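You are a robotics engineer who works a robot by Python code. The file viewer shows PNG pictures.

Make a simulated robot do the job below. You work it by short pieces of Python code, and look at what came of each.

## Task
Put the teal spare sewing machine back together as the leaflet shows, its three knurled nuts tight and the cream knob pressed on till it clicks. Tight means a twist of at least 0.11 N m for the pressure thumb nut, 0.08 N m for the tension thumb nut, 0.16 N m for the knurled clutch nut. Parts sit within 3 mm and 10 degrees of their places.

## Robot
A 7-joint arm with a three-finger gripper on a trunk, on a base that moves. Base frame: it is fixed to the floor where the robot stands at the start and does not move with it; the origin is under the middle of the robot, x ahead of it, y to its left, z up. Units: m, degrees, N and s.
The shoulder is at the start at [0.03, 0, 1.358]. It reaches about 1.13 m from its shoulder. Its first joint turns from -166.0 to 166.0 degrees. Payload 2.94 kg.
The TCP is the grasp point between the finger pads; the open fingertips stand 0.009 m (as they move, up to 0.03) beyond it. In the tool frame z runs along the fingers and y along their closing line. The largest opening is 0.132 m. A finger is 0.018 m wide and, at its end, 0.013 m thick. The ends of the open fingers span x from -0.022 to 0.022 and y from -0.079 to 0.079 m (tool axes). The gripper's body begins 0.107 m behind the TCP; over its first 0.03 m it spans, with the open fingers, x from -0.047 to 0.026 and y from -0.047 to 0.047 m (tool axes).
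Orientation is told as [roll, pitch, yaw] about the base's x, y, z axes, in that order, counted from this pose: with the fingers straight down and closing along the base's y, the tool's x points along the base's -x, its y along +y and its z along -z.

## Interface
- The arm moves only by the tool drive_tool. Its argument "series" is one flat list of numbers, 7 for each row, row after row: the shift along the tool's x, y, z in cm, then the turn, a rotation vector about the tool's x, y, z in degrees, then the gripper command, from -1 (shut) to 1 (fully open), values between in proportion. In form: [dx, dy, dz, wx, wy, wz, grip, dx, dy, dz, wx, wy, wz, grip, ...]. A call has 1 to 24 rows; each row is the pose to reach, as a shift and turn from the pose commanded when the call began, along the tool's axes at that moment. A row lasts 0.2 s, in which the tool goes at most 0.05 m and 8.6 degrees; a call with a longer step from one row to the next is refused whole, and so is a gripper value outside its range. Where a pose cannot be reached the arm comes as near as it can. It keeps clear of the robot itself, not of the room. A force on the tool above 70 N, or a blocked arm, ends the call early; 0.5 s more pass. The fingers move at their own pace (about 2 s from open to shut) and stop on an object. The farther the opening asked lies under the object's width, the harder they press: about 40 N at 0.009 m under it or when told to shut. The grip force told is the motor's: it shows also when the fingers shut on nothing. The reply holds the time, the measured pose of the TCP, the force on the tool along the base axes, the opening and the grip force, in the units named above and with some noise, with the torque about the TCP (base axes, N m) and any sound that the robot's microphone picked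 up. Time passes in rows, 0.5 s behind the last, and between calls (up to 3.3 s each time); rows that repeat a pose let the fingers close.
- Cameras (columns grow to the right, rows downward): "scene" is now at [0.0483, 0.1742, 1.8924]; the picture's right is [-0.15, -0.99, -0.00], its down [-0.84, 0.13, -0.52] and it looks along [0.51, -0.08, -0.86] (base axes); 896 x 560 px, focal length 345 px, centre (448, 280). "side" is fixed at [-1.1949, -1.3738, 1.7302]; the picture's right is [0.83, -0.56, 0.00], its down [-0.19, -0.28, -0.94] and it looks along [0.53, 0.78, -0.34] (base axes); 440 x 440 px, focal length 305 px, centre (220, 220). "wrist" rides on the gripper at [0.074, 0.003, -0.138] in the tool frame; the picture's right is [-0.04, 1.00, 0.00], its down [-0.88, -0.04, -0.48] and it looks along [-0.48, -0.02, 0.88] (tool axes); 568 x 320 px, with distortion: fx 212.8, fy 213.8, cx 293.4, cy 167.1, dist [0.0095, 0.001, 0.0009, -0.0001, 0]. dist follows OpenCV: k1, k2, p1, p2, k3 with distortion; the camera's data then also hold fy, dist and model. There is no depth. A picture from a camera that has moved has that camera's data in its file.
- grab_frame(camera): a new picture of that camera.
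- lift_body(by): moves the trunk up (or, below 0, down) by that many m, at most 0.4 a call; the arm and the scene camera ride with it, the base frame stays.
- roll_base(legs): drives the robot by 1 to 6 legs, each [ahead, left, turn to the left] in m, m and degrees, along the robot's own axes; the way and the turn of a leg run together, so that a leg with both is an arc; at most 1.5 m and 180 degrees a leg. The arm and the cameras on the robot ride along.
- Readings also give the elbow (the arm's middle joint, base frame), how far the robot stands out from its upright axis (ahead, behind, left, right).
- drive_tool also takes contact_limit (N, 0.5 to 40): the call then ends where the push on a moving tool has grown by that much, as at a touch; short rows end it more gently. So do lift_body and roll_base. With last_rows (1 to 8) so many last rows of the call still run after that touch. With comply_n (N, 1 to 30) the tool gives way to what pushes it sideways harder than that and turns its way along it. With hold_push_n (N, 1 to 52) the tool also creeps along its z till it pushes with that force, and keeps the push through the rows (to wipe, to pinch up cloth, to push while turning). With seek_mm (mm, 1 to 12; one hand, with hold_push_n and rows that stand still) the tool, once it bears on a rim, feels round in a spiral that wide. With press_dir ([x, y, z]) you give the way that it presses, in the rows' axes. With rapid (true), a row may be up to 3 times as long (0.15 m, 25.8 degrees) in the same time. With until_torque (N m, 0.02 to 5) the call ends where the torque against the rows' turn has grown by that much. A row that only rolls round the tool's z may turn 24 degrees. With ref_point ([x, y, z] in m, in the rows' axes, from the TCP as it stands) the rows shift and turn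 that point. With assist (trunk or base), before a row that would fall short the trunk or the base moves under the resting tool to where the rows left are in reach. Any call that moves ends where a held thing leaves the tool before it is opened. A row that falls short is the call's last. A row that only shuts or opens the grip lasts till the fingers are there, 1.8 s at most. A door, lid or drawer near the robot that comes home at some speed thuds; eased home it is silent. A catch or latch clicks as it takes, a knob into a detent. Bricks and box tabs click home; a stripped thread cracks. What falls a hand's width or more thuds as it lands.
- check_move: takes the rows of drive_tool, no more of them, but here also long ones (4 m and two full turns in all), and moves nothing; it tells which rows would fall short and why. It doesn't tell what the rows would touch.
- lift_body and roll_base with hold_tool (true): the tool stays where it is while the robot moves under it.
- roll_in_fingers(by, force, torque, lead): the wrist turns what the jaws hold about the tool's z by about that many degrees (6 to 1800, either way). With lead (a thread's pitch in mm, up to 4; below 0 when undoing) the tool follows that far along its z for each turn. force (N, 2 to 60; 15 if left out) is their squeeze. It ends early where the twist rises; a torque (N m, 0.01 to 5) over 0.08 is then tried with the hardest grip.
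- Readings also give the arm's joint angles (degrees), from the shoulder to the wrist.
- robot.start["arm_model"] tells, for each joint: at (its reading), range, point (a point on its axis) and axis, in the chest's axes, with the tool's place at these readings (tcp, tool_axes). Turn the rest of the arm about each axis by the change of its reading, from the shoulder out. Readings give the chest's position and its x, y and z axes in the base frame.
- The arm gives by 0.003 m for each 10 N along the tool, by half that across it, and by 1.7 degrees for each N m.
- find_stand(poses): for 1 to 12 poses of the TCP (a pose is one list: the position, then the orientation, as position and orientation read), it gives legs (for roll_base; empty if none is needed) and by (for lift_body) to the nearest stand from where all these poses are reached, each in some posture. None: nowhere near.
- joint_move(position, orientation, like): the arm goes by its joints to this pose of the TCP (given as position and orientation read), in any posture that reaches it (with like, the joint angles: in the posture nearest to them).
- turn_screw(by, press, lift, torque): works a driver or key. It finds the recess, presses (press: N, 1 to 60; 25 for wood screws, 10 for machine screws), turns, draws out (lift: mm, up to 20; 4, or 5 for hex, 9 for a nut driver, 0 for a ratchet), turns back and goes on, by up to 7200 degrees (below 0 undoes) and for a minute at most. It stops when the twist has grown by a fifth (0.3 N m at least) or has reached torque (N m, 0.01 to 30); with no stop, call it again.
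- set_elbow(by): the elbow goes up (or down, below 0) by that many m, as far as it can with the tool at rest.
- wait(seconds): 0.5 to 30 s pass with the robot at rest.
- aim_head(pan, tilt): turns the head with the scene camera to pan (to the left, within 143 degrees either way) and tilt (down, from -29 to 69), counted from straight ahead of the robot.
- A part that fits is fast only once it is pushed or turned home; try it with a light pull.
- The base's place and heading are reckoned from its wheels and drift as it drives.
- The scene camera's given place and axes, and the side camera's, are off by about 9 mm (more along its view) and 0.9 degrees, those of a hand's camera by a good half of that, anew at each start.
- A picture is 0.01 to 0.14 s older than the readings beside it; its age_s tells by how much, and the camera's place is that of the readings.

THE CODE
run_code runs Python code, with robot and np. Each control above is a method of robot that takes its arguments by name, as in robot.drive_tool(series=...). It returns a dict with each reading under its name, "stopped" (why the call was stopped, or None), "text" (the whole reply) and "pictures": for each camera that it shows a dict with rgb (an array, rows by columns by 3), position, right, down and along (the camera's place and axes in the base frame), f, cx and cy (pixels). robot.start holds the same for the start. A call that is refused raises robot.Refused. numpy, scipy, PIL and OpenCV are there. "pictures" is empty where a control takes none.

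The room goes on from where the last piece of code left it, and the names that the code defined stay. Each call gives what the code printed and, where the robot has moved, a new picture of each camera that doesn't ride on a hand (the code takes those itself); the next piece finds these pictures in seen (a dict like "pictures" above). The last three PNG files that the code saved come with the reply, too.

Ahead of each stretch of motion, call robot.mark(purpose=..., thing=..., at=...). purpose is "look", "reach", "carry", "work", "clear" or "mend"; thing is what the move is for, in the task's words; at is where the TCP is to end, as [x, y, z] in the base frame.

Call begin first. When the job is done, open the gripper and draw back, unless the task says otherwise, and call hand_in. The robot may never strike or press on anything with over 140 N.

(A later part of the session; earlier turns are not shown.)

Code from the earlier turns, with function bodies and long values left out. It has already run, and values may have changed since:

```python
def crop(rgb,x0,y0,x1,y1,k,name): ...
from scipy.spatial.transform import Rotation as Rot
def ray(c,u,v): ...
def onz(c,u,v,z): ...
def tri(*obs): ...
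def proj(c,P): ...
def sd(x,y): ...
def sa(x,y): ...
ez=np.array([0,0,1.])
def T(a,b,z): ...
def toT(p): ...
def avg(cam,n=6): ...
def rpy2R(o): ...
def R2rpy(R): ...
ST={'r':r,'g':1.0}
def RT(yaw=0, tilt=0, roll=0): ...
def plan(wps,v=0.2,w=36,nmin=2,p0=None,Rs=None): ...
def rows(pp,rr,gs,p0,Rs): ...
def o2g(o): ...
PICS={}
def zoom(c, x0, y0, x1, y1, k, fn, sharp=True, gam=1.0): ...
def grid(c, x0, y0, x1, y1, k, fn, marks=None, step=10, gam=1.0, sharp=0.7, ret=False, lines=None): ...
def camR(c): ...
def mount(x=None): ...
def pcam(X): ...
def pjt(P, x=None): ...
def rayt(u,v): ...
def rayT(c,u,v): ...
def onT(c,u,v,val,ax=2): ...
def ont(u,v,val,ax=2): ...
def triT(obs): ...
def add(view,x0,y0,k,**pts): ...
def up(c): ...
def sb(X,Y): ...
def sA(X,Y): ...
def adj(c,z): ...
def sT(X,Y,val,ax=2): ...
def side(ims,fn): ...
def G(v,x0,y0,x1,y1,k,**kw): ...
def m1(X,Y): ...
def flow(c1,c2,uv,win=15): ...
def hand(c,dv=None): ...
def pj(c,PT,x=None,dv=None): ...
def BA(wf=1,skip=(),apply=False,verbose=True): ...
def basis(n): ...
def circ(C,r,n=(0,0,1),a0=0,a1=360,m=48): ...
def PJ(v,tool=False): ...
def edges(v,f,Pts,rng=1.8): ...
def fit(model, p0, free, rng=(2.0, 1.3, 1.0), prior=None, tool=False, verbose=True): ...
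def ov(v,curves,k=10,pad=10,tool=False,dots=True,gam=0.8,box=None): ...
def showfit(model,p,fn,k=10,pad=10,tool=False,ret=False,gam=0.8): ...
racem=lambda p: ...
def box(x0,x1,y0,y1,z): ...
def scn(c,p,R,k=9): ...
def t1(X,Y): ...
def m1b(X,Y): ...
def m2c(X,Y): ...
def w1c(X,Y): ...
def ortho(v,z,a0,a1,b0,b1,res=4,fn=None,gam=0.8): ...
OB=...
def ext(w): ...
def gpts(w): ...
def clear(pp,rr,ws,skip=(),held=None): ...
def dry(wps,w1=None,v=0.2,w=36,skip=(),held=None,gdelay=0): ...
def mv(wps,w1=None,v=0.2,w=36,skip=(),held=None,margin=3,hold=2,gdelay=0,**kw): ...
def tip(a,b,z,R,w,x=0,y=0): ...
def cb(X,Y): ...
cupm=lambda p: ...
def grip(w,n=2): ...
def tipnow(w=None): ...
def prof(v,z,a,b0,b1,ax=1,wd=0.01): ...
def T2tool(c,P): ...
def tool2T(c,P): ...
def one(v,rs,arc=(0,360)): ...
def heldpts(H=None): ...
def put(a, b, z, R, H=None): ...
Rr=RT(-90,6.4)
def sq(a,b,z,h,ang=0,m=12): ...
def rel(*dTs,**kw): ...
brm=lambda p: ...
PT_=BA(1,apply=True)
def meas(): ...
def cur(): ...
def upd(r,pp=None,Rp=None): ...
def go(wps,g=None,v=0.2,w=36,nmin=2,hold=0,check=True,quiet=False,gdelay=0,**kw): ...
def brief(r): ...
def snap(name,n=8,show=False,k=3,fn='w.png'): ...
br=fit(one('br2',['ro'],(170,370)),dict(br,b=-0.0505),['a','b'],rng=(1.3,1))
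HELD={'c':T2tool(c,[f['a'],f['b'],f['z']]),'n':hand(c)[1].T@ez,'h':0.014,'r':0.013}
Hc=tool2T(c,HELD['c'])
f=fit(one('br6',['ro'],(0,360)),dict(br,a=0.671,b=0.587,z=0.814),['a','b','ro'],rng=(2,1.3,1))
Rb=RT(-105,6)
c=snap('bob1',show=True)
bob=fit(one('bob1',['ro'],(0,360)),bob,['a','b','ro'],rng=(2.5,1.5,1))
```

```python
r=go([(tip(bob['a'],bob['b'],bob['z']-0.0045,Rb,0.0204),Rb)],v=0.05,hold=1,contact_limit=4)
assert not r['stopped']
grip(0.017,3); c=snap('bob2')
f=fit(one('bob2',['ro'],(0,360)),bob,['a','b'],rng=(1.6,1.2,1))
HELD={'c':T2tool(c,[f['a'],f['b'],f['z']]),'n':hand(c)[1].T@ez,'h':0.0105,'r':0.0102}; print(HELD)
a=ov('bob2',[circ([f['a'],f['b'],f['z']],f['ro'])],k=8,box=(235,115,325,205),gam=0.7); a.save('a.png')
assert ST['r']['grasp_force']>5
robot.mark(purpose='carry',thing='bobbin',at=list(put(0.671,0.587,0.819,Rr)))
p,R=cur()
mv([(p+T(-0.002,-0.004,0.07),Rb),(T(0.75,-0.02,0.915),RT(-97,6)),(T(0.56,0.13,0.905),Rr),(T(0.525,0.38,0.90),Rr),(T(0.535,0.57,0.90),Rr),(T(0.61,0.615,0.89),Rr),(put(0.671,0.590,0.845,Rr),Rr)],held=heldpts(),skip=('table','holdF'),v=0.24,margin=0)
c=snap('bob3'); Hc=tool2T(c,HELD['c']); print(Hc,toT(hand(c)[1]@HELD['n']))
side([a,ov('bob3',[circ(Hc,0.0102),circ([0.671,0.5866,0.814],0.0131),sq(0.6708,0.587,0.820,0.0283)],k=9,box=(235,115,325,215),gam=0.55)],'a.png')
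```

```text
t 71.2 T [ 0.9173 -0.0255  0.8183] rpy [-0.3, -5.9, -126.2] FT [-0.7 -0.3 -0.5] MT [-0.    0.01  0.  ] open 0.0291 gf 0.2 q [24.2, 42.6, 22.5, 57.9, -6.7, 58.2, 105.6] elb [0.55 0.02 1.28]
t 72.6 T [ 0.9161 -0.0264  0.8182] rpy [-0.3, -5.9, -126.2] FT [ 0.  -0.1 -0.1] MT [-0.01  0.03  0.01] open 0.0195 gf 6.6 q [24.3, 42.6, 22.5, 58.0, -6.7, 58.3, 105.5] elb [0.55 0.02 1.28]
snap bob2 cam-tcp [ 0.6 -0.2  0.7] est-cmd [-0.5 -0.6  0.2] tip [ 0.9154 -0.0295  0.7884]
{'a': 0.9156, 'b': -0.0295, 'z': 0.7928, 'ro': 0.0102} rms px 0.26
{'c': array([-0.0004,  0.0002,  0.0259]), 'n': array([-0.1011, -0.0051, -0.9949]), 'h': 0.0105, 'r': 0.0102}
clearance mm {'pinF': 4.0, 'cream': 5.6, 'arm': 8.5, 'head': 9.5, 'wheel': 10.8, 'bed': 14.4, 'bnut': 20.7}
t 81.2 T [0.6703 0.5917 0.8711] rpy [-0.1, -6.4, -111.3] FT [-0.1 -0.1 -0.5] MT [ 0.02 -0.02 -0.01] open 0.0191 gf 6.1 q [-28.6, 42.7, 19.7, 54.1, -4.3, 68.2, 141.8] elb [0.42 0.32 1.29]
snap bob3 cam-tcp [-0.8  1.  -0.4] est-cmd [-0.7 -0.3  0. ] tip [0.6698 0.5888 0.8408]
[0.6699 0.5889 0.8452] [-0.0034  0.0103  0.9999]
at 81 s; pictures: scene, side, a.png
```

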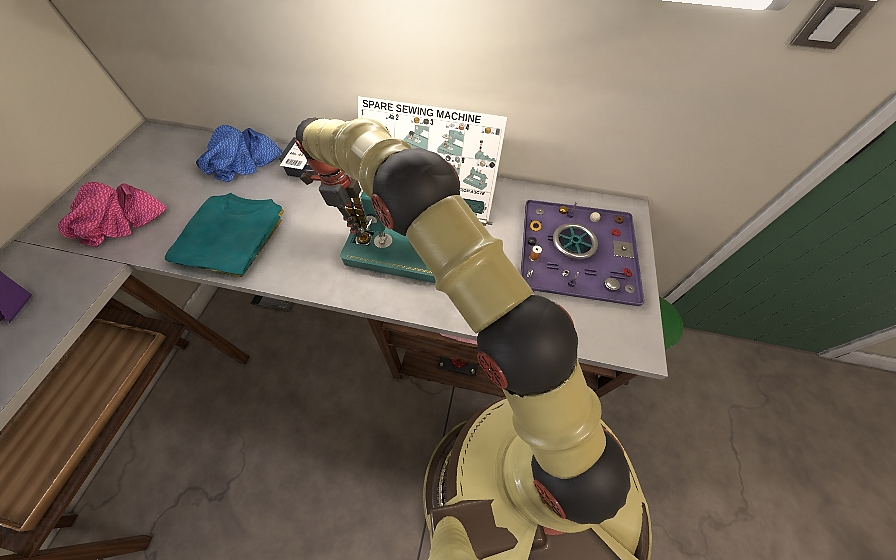

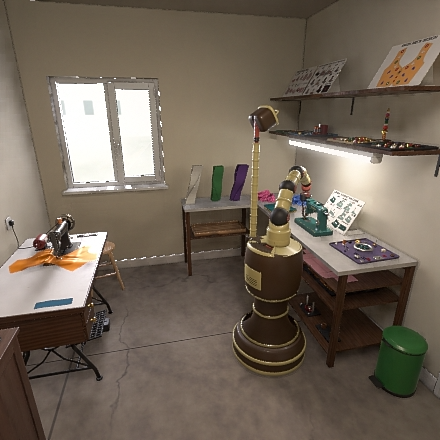

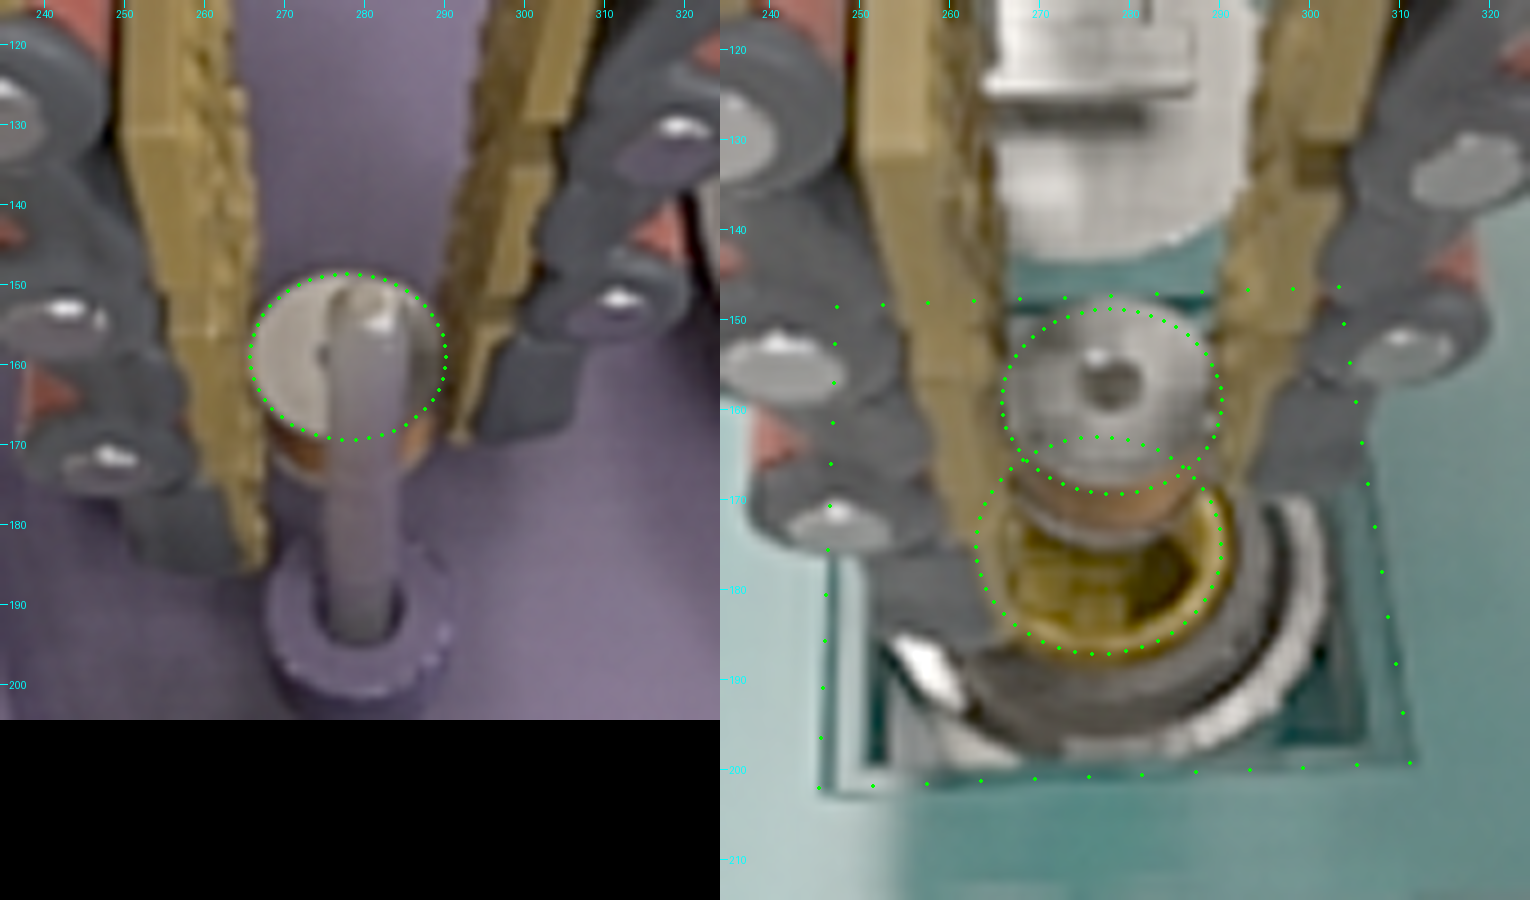

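```python
def cylm(v,r,h,top=(0,360),bot=(40,140),rb=None):
    def m(p):
        n=np.array([p['na'],p['nb'],1.]); n/=np.linalg.norm(n); C=np.array([p['a'],p['b'],p['z']])
        return [(v,circ(C,r,n,*top)),(v,circ(C-n*h,rb or r,n,*bot,m=24))]
    return m
for v,C in (('bob2',tool2T(PICS['bob2'],HELD['c'])),('bob3',Hc)):
    m=cylm(v,0.0102,0.0105,bot=(35,145) if v=='bob3' else (10,140))
    f=fit(m,dict(a=C[0],b=C[1]-(0.001 if v=='bob3' else 0),z=C[2],na=0,nb=0),['a','b','na','nb'],prior={'na':0.2,'nb':0.2},rng=(1.5,1.2,1))
g_=fit(one('bob3',['ro'],(-60+90,170)),dict(a=0.671,b=0.587,z=0.814,ro=0.0131),['a','b'],rng=(1.2,1))
side([ov('bob3',[P for _,P in m(f)]+[circ([g_['a'],g_['b'],0.814],0.0131)],k=14,box=(255,140,305,200),gam=0.6),G('bob3',255,140,305,200,14,gam=0.6)],'a.png')
print(onT(c,245.7,203,0.82),onT(c,311.8,199.3,0.82))
```

```text
{'a': 0.9157, 'b': -0.0294, 'z': 0.7928, 'na': -0.0062, 'nb': 0.0119} rms px 0.26
{'a': 0.67, 'b': 0.5883, 'z': 0.8452, 'na': -0.0572, 'nb': -0.0223} rms px 0.33
{'a': 0.6705, 'b': 0.5864, 'z': 0.814, 'ro': 0.0131} rms px 0.19
[0.6989 0.6161 0.82  ] [0.642  0.6153 0.82  ]
at 81 s; pictures: a.png
```

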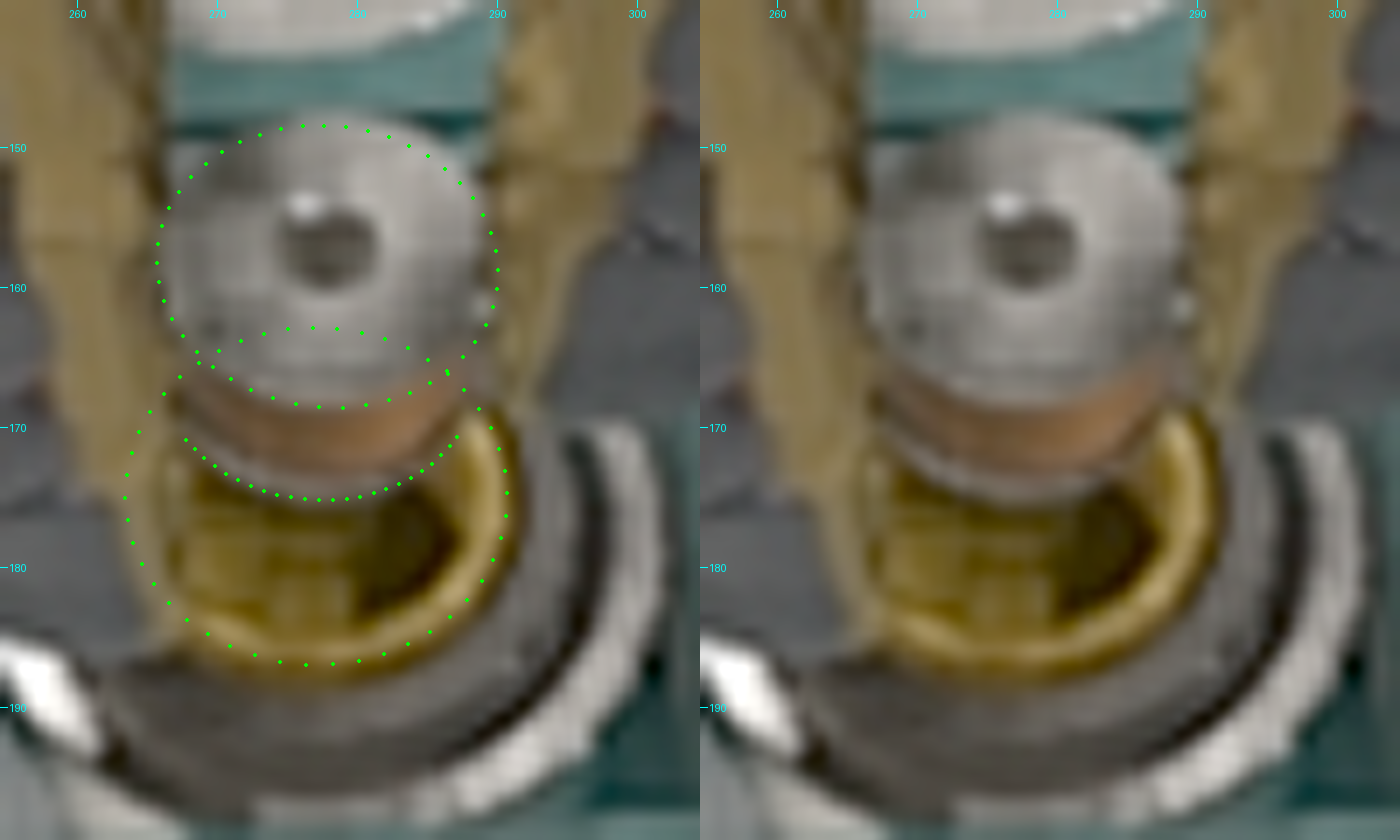

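```python
HELD['c']=T2tool(c,[0.6701,0.5882,0.8452])
r=rel((0.0003,-0.0017,-0.012),(0.0003,-0.0017,-0.029),v=0.03,contact_limit=2.0)
c=snap('bob4'); Hc=tool2T(c,HELD['c']); print(Hc)
side([ov('bob4',[circ(Hc,0.0102),circ([0.671,0.5866,0.814],0.0131),sq(0.6708,0.587,0.820,0.0283)],k=9,box=(235,115,325,205),gam=0.55),G('bob4',235,115,325,205,9,gam=0.55)],'a.png')
```

```text
t 83.2 T [0.6715 0.5911 0.8456] rpy [-0.1, -6.5, -111.3] FT [ 1.2  0.2 -0.5] MT [ 0.   -0.01 -0.01] open 0.0191 gf 6.5 q [-28.5, 44.0, 20.6, 54.1, -4.4, 66.1, 142.0] elb [0.42 0.32 1.28]
   >> stopped in row 6: the force on the tool changed by as much as was asked; the commanded pose now lies on the row's line, as far along as the tool got
snap bob4 cam-tcp [-0.8 -0.   1. ] est-cmd [-0.4 -0.   0.5] tip [0.671  0.5878 0.816 ]
[0.6714 0.5871 0.8204]
at 83 s; pictures: scene, side, a.png
```

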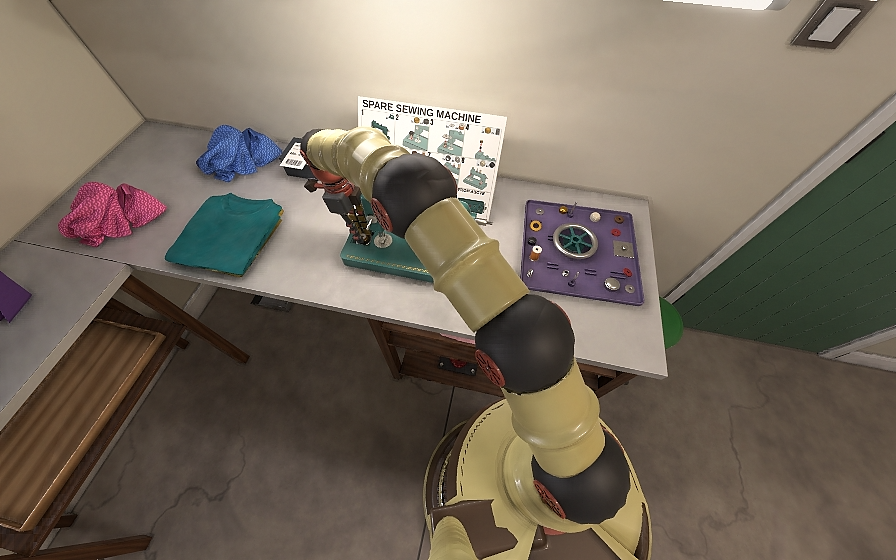

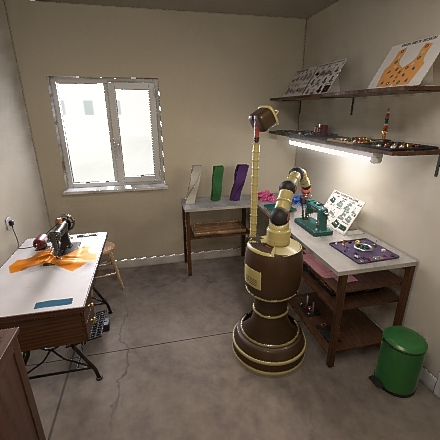

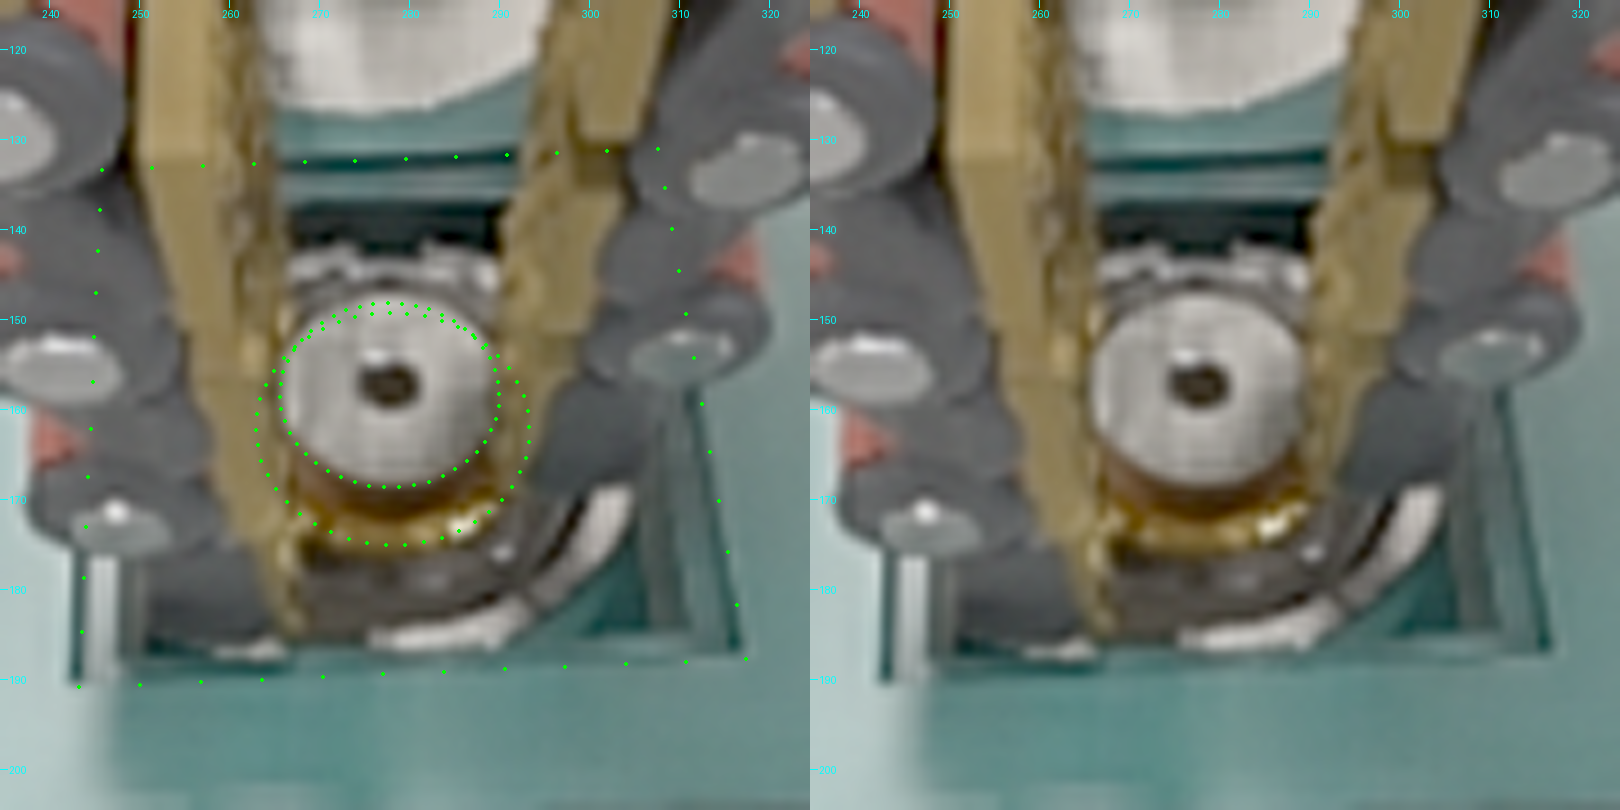

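```python
robot.mark(purpose='clear',thing='bobbin',at=list(cur()[0]+T(0,0.004,0.04)))
r=rel((0,0,0.001),g=o2g(0.024),nmin=2,hold=2,quiet=True)
r=rel((0,0.004,0.04),v=0.1,hold=1)
c=snap('bob5')
f=fit(one('bob5',['ro'],(0,360)),dict(bob,a=0.671,b=0.587,z=0.813),['a','b','ro'],rng=(2,1.3,1))
side([ov('bob5',[circ([f['a'],f['b'],f['z']],f['ro']),sq(0.6708,0.587,0.820,0.0283)],k=9,box=(235,135,325,220),gam=0.6),ortho('bob5',0.814,0.635,0.707,0.552,0.624,10,gam=0.6)],'a.png')
side([G('br2',130,80,200,132,10),G('bob1',280,58,335,108,10),G('w1',228,28,282,68,10)],'b.png')
```

```text
t 85.6 T [0.6725 0.5951 0.8869] rpy [-0.1, -6.5, -111.3] FT [ 0.2 -0.2  0.1] MT [-0.02 -0.01  0.03] open 0.0237 gf 0.1 q [-28.6, 42.6, 18.8, 53.5, -4.3, 69.8, 141.8] elb [0.42 0.32 1.3 ]
snap bob5 cam-tcp [-1.9 -0.  -0.7] est-cmd [-0.3 -0.1  0. ] tip [0.6714 0.5917 0.8566]
{'a': 0.6712, 'b': 0.5872, 'z': 0.813, 'ro': 0.0099} rms px 0.12
at 86 s; pictures: scene, side, a.png, b.png
```

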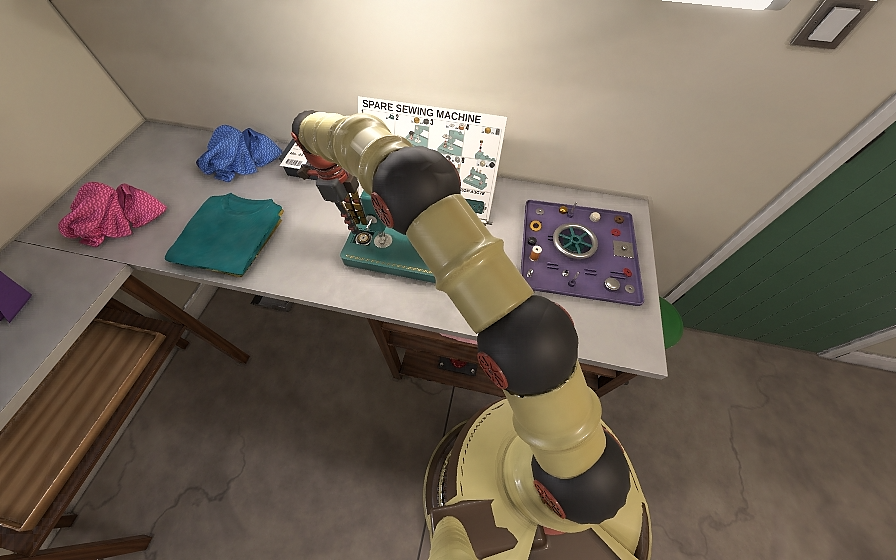

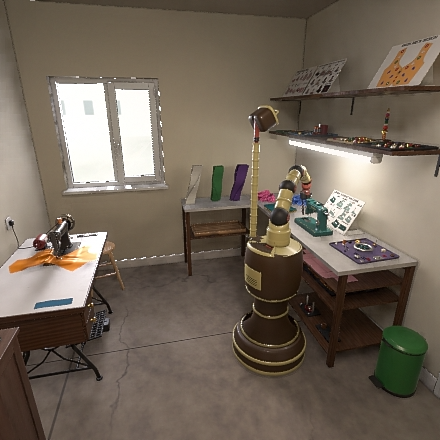

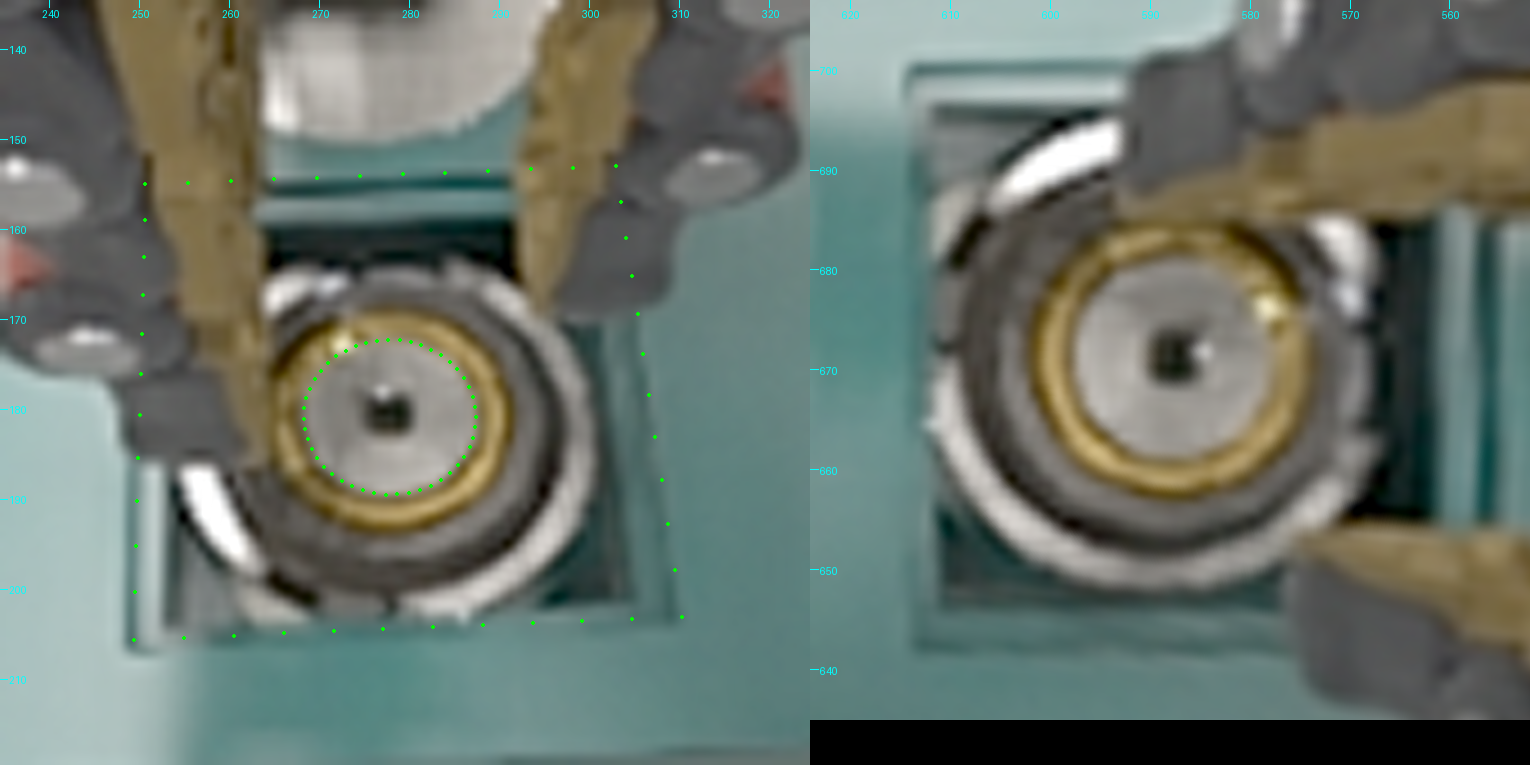

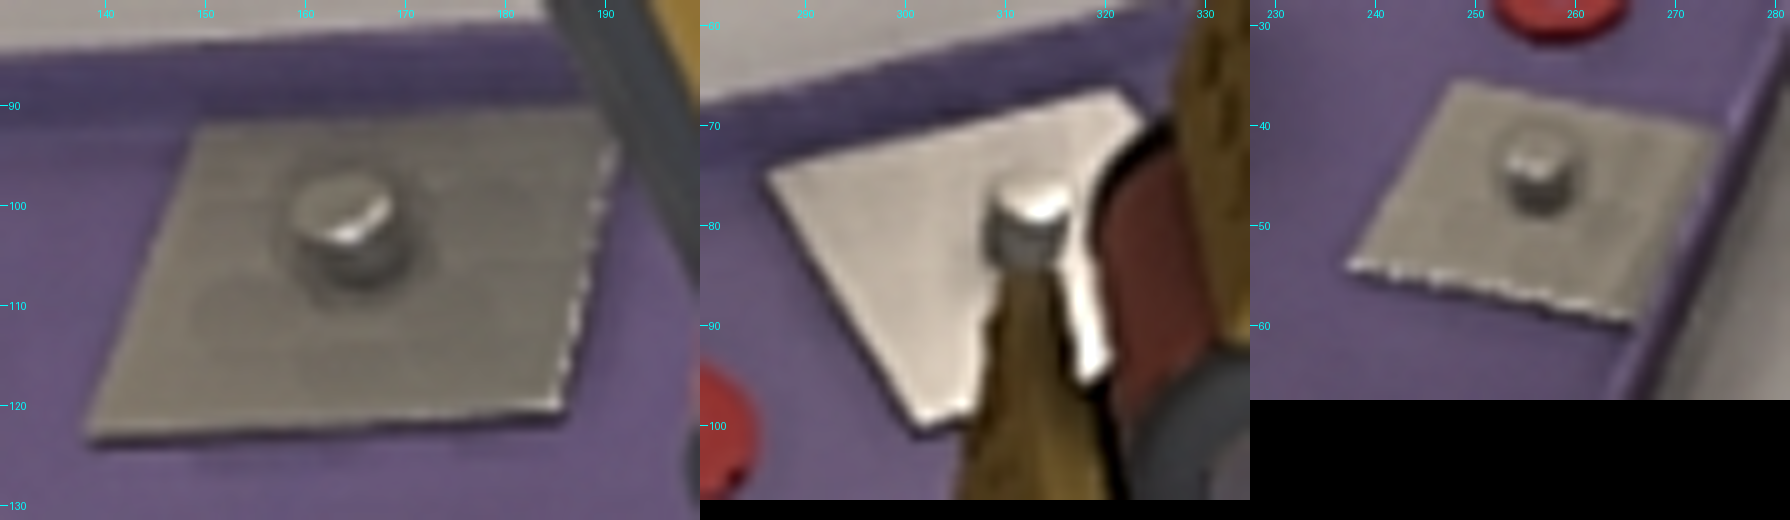

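```python
kn=triT({'br2':(163.6,100.2),'bob1':(312.3,77.2),'w1':(255.8,43.4)}); print('knob top',kn)
FLp=triT({'br2':(138.2,123),'bob1':(301.3,100.5),'w1':(248,35.6)}); FRp=triT({'br2':(149.3,91.8),'bob1':(286,75)}); NLp=triT({'br2':(185.8,120.8),'w1':(237,54.2)}); print(FLp,FRp,NLp)
Rp=RT(-88,5.5)
robot.mark(purpose='reach',thing='cover plate',at=list(tip(kn[0],kn[1],0.788,Rp,0.01)))
mv([(T(0.61,0.615,0.895),Rr),(T(0.535,0.57,0.90),Rr),(T(0.525,0.38,0.90),Rr),(T(0.56,0.12,0.905),Rr),(T(0.70,-0.09,0.90),Rp),(tip(kn[0],kn[1]-0.001,0.822,Rp,0.022),Rp)],w1=0.0205,v=0.24,margin=0)
c=snap('pl1')
G('pl1',225,115,335,225,9,gam=0.8).save('a.png')
```

```text
knob top [ 0.8257 -0.1607  0.7931]
[ 0.8525 -0.1323  0.7845] [ 0.8546 -0.1877  0.7849] [ 0.7962 -0.1336  0.7847]
clearance mm {'arm': 16.4, 'head': 17.4}
t 93.5 T [ 0.8264 -0.157   0.8518] rpy [0.2, -5.7, -109.3] FT [-0.  -0.4 -0.2] MT [-0.03 -0.    0.02] open 0.0207 gf 0.0 q [35.9, 27.8, 28.3, 72.4, -7.0, 49.6, 77.9] elb [ 0.48 -0.04  1.35]
snap pl1 cam-tcp [ 0.  -0.   1.1] est-cmd [0.4 0.9 0.4] tip [ 0.8266 -0.16    0.8222]
at 93 s; pictures: scene, side, a.png
```

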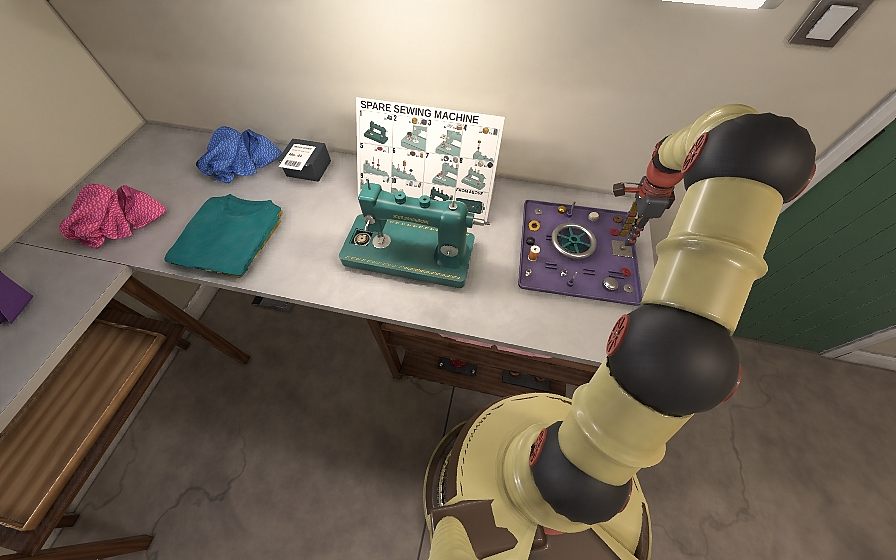

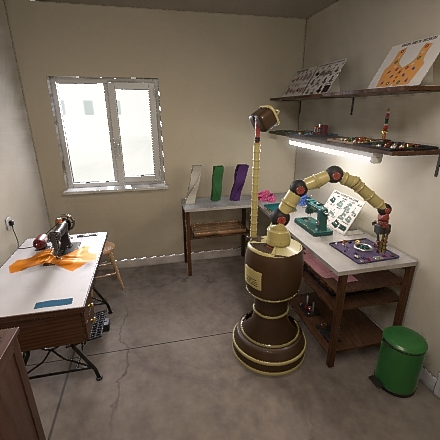

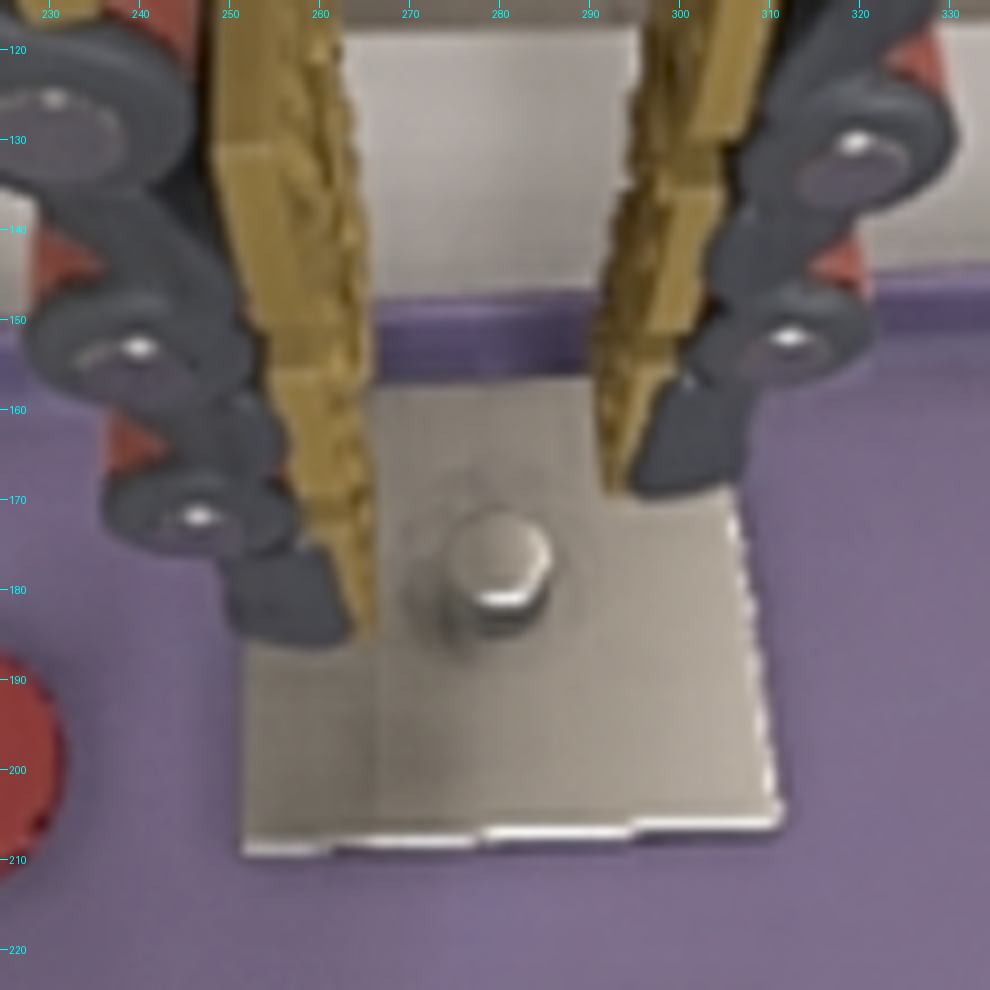

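```python
c=PICS['pl1']
A=onT(c,251.2,209.3,0.7848);B=onT(c,311.5,205.8,0.7848);C=onT(c,279,156.9,0.7848);K=onT(c,279.6,176.4,0.7931); print(A,B,C,K,np.degrees(np.arctan2(*(A-B)[[1,0]])))
r=go([(tip(K[0]+0.0006,K[1],0.7882,Rp,0.012),Rp)],v=0.05,hold=1,contact_limit=3)
grip(0.0065,4); c=snap('pl2')
G('pl2',225,105,335,215,9,gam=0.8).save('a.png')
```

```text
[ 0.8519 -0.1319  0.7848] [ 0.796  -0.1347  0.7848] [ 0.8252 -0.189   0.7848] [ 0.8252 -0.1612  0.7931] 2.821955134951642
t 95.4 T [ 0.8255 -0.1594  0.8178] rpy [0.3, -5.6, -109.5] FT [-0.6  0.1  1.1] MT [ 0.05  0.01 -0.03] open 0.0207 gf 0.1 q [36.2, 29.7, 29.6, 72.3, -7.2, 46.5, 78.2] elb [ 0.49 -0.05  1.33]
t 97.0 T [ 0.8236 -0.1595  0.8171] rpy [0.2, -5.6, -109.5] FT [ 0.  -0.2  0.9] MT [-0.02 -0.03 -0.02] open 0.0107 gf 17.3 q [36.2, 29.8, 29.6, 72.2, -7.2, 46.5, 78.2] elb [ 0.49 -0.05  1.33]
snap pl2 cam-tcp [2.9 0.2 0.6] est-cmd [-0.5 -0.5 -0.6] tip [ 0.8253 -0.1623  0.7874]
at 97 s; pictures: scene, side, a.png
```

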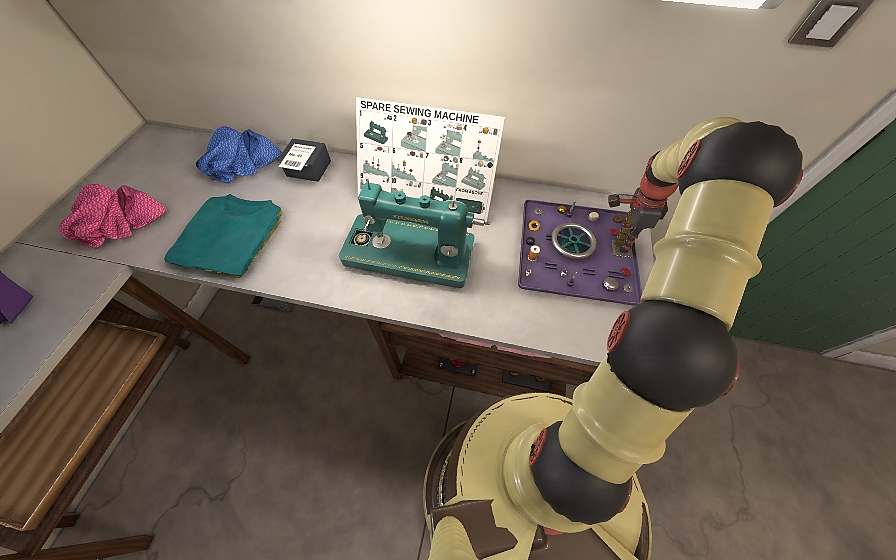

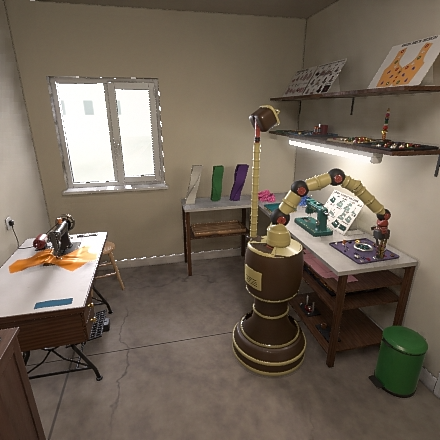

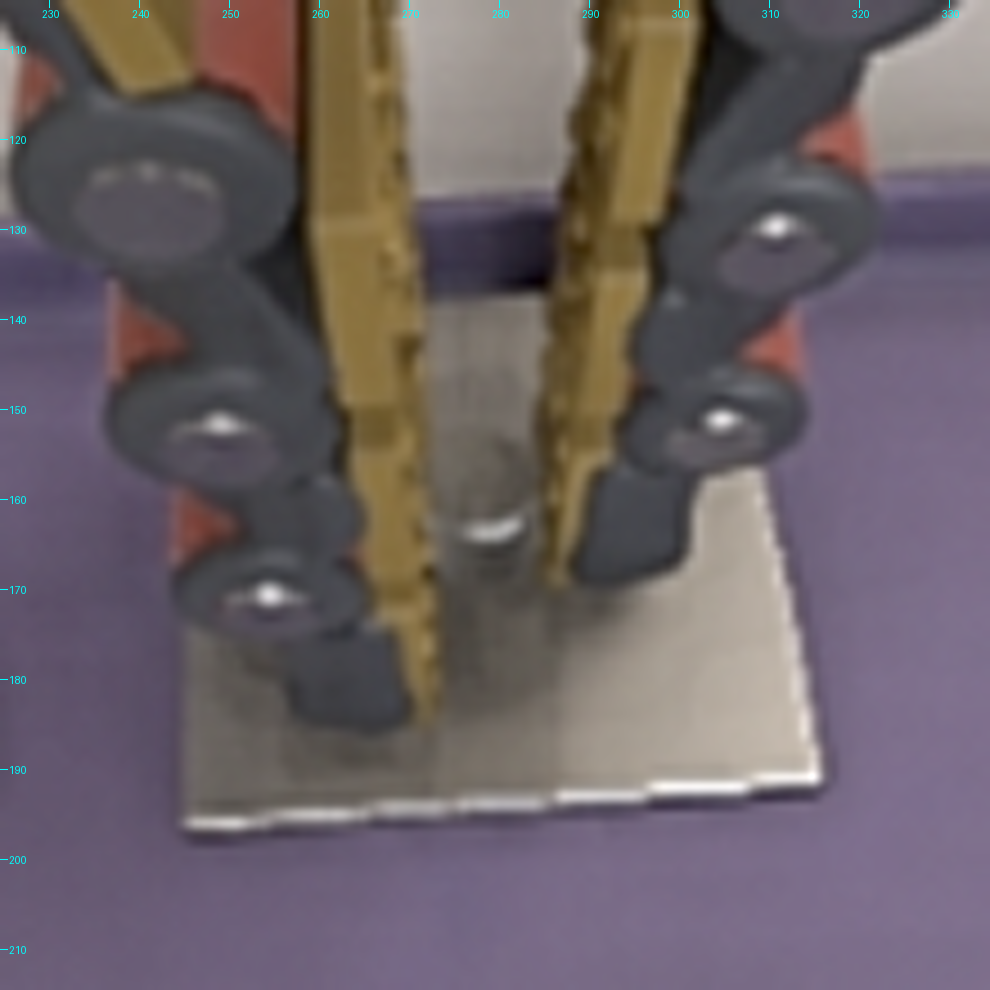

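```python
A=onT(c,244.6,196.8,0.7848);B=onT(c,315.8,191.3,0.7848);C=onT(c,279,137.6,0.7848); ang=np.degrees(np.arctan2(*(A-B)[[1,0]])); print(A,B,C,ang,np.linalg.norm(A-B))
u=(A-B)/np.linalg.norm(A-B); w_=np.cross(ez,u); Lp=((A+B)/2-C)@w_; Cc=(A+B)/2-w_*Lp/2; print(Lp,Cc)
PLT=T2tool(c,sq(Cc[0],Cc[1],0.7848,0.0277,np.radians(ang)))
HELD={'c':T2tool(c,Cc),'n':hand(c)[1].T@ez,'h':0.003,'r':0.028}; print(HELD)
Rq=Rot.from_euler('z',0.45-ang,degrees=True).as_matrix()@cur()[1]
robot.mark(purpose='carry',thing='cover plate',at=list(put(0.6708,0.587,0.820,Rq)))
p,R=cur()
mv([(p+T(-0.002,0.003,0.045),R),(T(0.70,-0.08,0.905),Rq),(T(0.56,0.12,0.905),Rq),(T(0.525,0.38,0.90),Rq),(T(0.535,0.57,0.90),Rq),(T(0.61,0.615,0.885),Rq),(put(0.6708,0.589,0.838,Rq),Rq)],held=PLT,skip=('table',),v=0.22,margin=2)
c=snap('pl3'); Hc=tool2T(c,HELD['c']); print(Hc,toT(hand(c)[1]@HELD['n']))
side([ov('pl3',[tool2T(c,PLT),sq(0.6708,0.587,0.820,0.0283,0.007)],k=9,box=(232,115,328,215),gam=0.6),G('pl3',232,115,328,215,9,gam=0.6)],'a.png')
```

```text
[ 0.8521 -0.132   0.7848] [ 0.796  -0.1359  0.7848] [ 0.824  -0.1898  0.7848] 3.9721281436723177 0.05623689222761823
0.05578686186422876 [ 0.826  -0.1617  0.7848]
{'c': array([0.0007, 0.0007, 0.0327]), 'n': array([-0.0951,  0.0046, -0.9955]), 'h': 0.003, 'r': 0.028}
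clearance mm {'arm': 4.4, 'head': 5.4, 'bed': 17.9}
t 105.0 T [0.6683 0.5903 0.8706] rpy [-0.2, -5.4, -112.8] FT [-0.  -0.  -0.8] MT [-0.03 -0.01  0.01] open 0.0104 gf 15.8 q [-28.3, 41.4, 20.5, 55.3, -3.6, 66.8, 142.7] elb [0.41 0.32 1.3 ]
snap pl3 cam-tcp [0.5 0.3 1.1] est-cmd [-0.6 -0.4  0.5] tip [0.6685 0.5876 0.8411]
[0.6692 0.588  0.8385] [ 0.0056 -0.0002  1.    ]
at 105 s; pictures: scene, side, a.png
```

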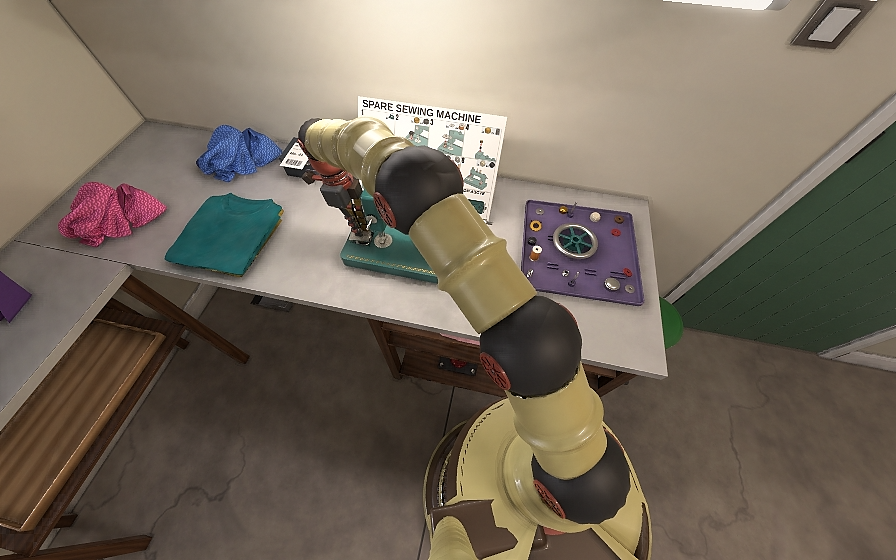

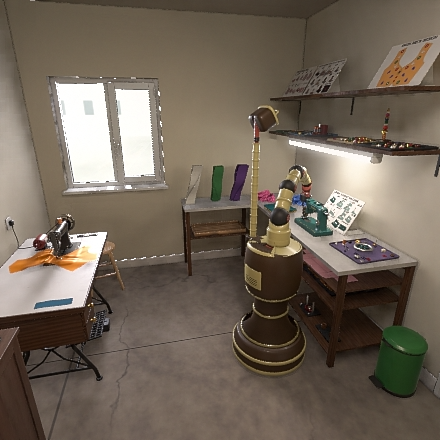

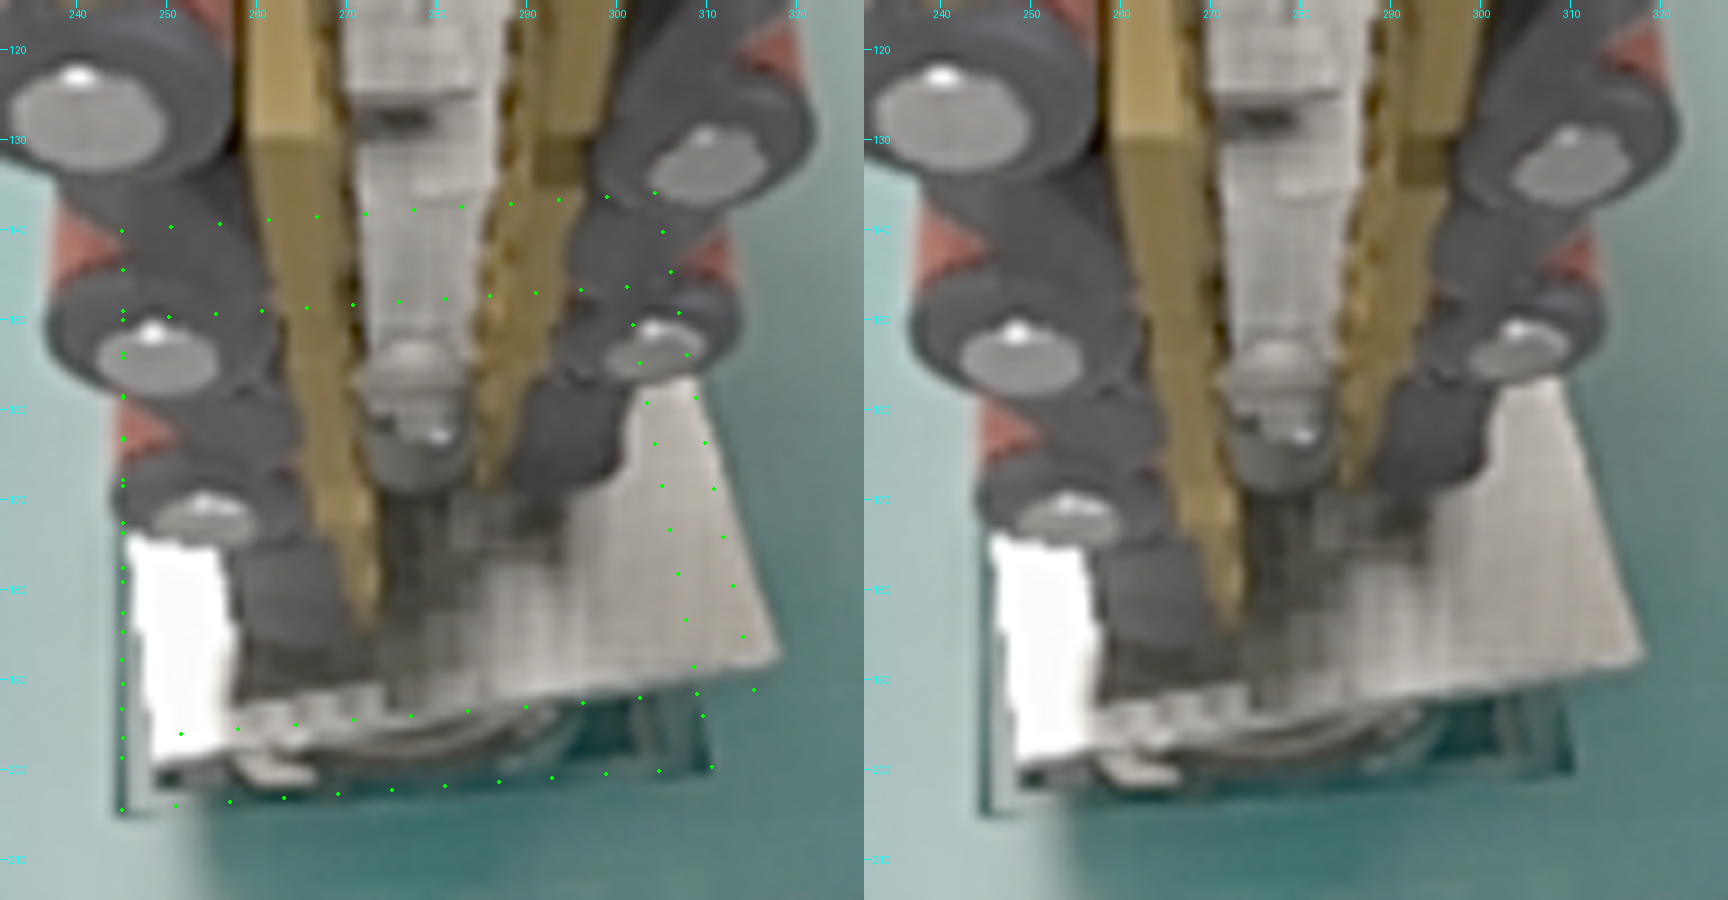

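```python
def plate_pts(p):
    Rm=Rot.from_euler('xyz',[p['rx'],p['ry'],p['rz']]).as_matrix(); h=0.0279; t=np.linspace(0,1,20)[:,None]
    L=lambda a,b: (np.array(a)*(1-t)+np.array(b)*t)*h@Rm.T+[p['a'],p['b'],p['z']]
    return [L([0.95,1,0],[0.75,1,0]),L([-0.2,1,0],[-0.95,1,0]),L([1,0.25,0],[1,0.95,0]),L([-1,-0.1,0],[-1,0.95,0])]
plm=lambda p:[('pl3',P) for P in plate_pts(p)]
pf=fit(plm,dict(a=Hc[0],b=Hc[1],z=Hc[2],rx=0,ry=0,rz=0.11),['a','b','rz'],prior={'rz':0.3},rng=(2.5,1.5,1))
pf2=fit(plm,pf,['a','b','rz','rx','ry','z'],prior={'rz':0.3,'rx':0.08,'ry':0.04,'z':0.0005},rng=(1.2,1))
print('knob',onT(c,277.4,158.3,Hc[2]+0.0085))
A=onT(c,244.3,205.3,0.82);B=onT(c,310.6,200.4,0.82); print(A,B,np.degrees(np.arctan2(*(A-B)[[1,0]])))
for v,(A_,B_) in dict(bob4=((242.3,190.8),(317.2,187.2)),br5=((243.3,191.3),(317.3,187.8)),race2=((242.3,194),(316,190.7))).items():
    a_,b_=onT(PICS[v],*A_,0.82),onT(PICS[v],*B_,0.82); print(v,a_,b_,np.degrees(np.arctan2(*(a_-b_)[[1,0]])))
print('gold line',np.degrees(np.arctan2(*(PT_['gL1']-PT_['gR1'])[[0,1]])))
ov('pl3',plate_pts(pf2),k=11,box=(232,140,328,215),gam=0.8).save('a.png')
```

```text
{'a': 0.6689, 'b': 0.5879, 'z': 0.8385, 'rx': 0.0, 'ry': 0.0, 'rz': 0.0959} rms px 0.26
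{'a': 0.6689, 'b': 0.5881, 'z': 0.839, 'rx': 0.0066, 'ry': -0.014, 'rz': 0.1007} rms px 0.25
knob [0.6692 0.5881 0.847 ]
[0.6995 0.6162 0.82  ] [0.6424 0.6157 0.82  ] 0.41691331092936157
bob4 [0.6999 0.6152 0.82  ] [0.6426 0.6148 0.82  ] 0.3752013641215975
br5 [0.6994 0.6161 0.82  ] [0.6426 0.6157 0.82  ] 0.40848158521491235
race2 [0.6994 0.6159 0.82  ] [0.6422 0.6158 0.82  ] 0.13418437584362009
gold line -0.2665019249549232
at 105 s; pictures: a.png
```

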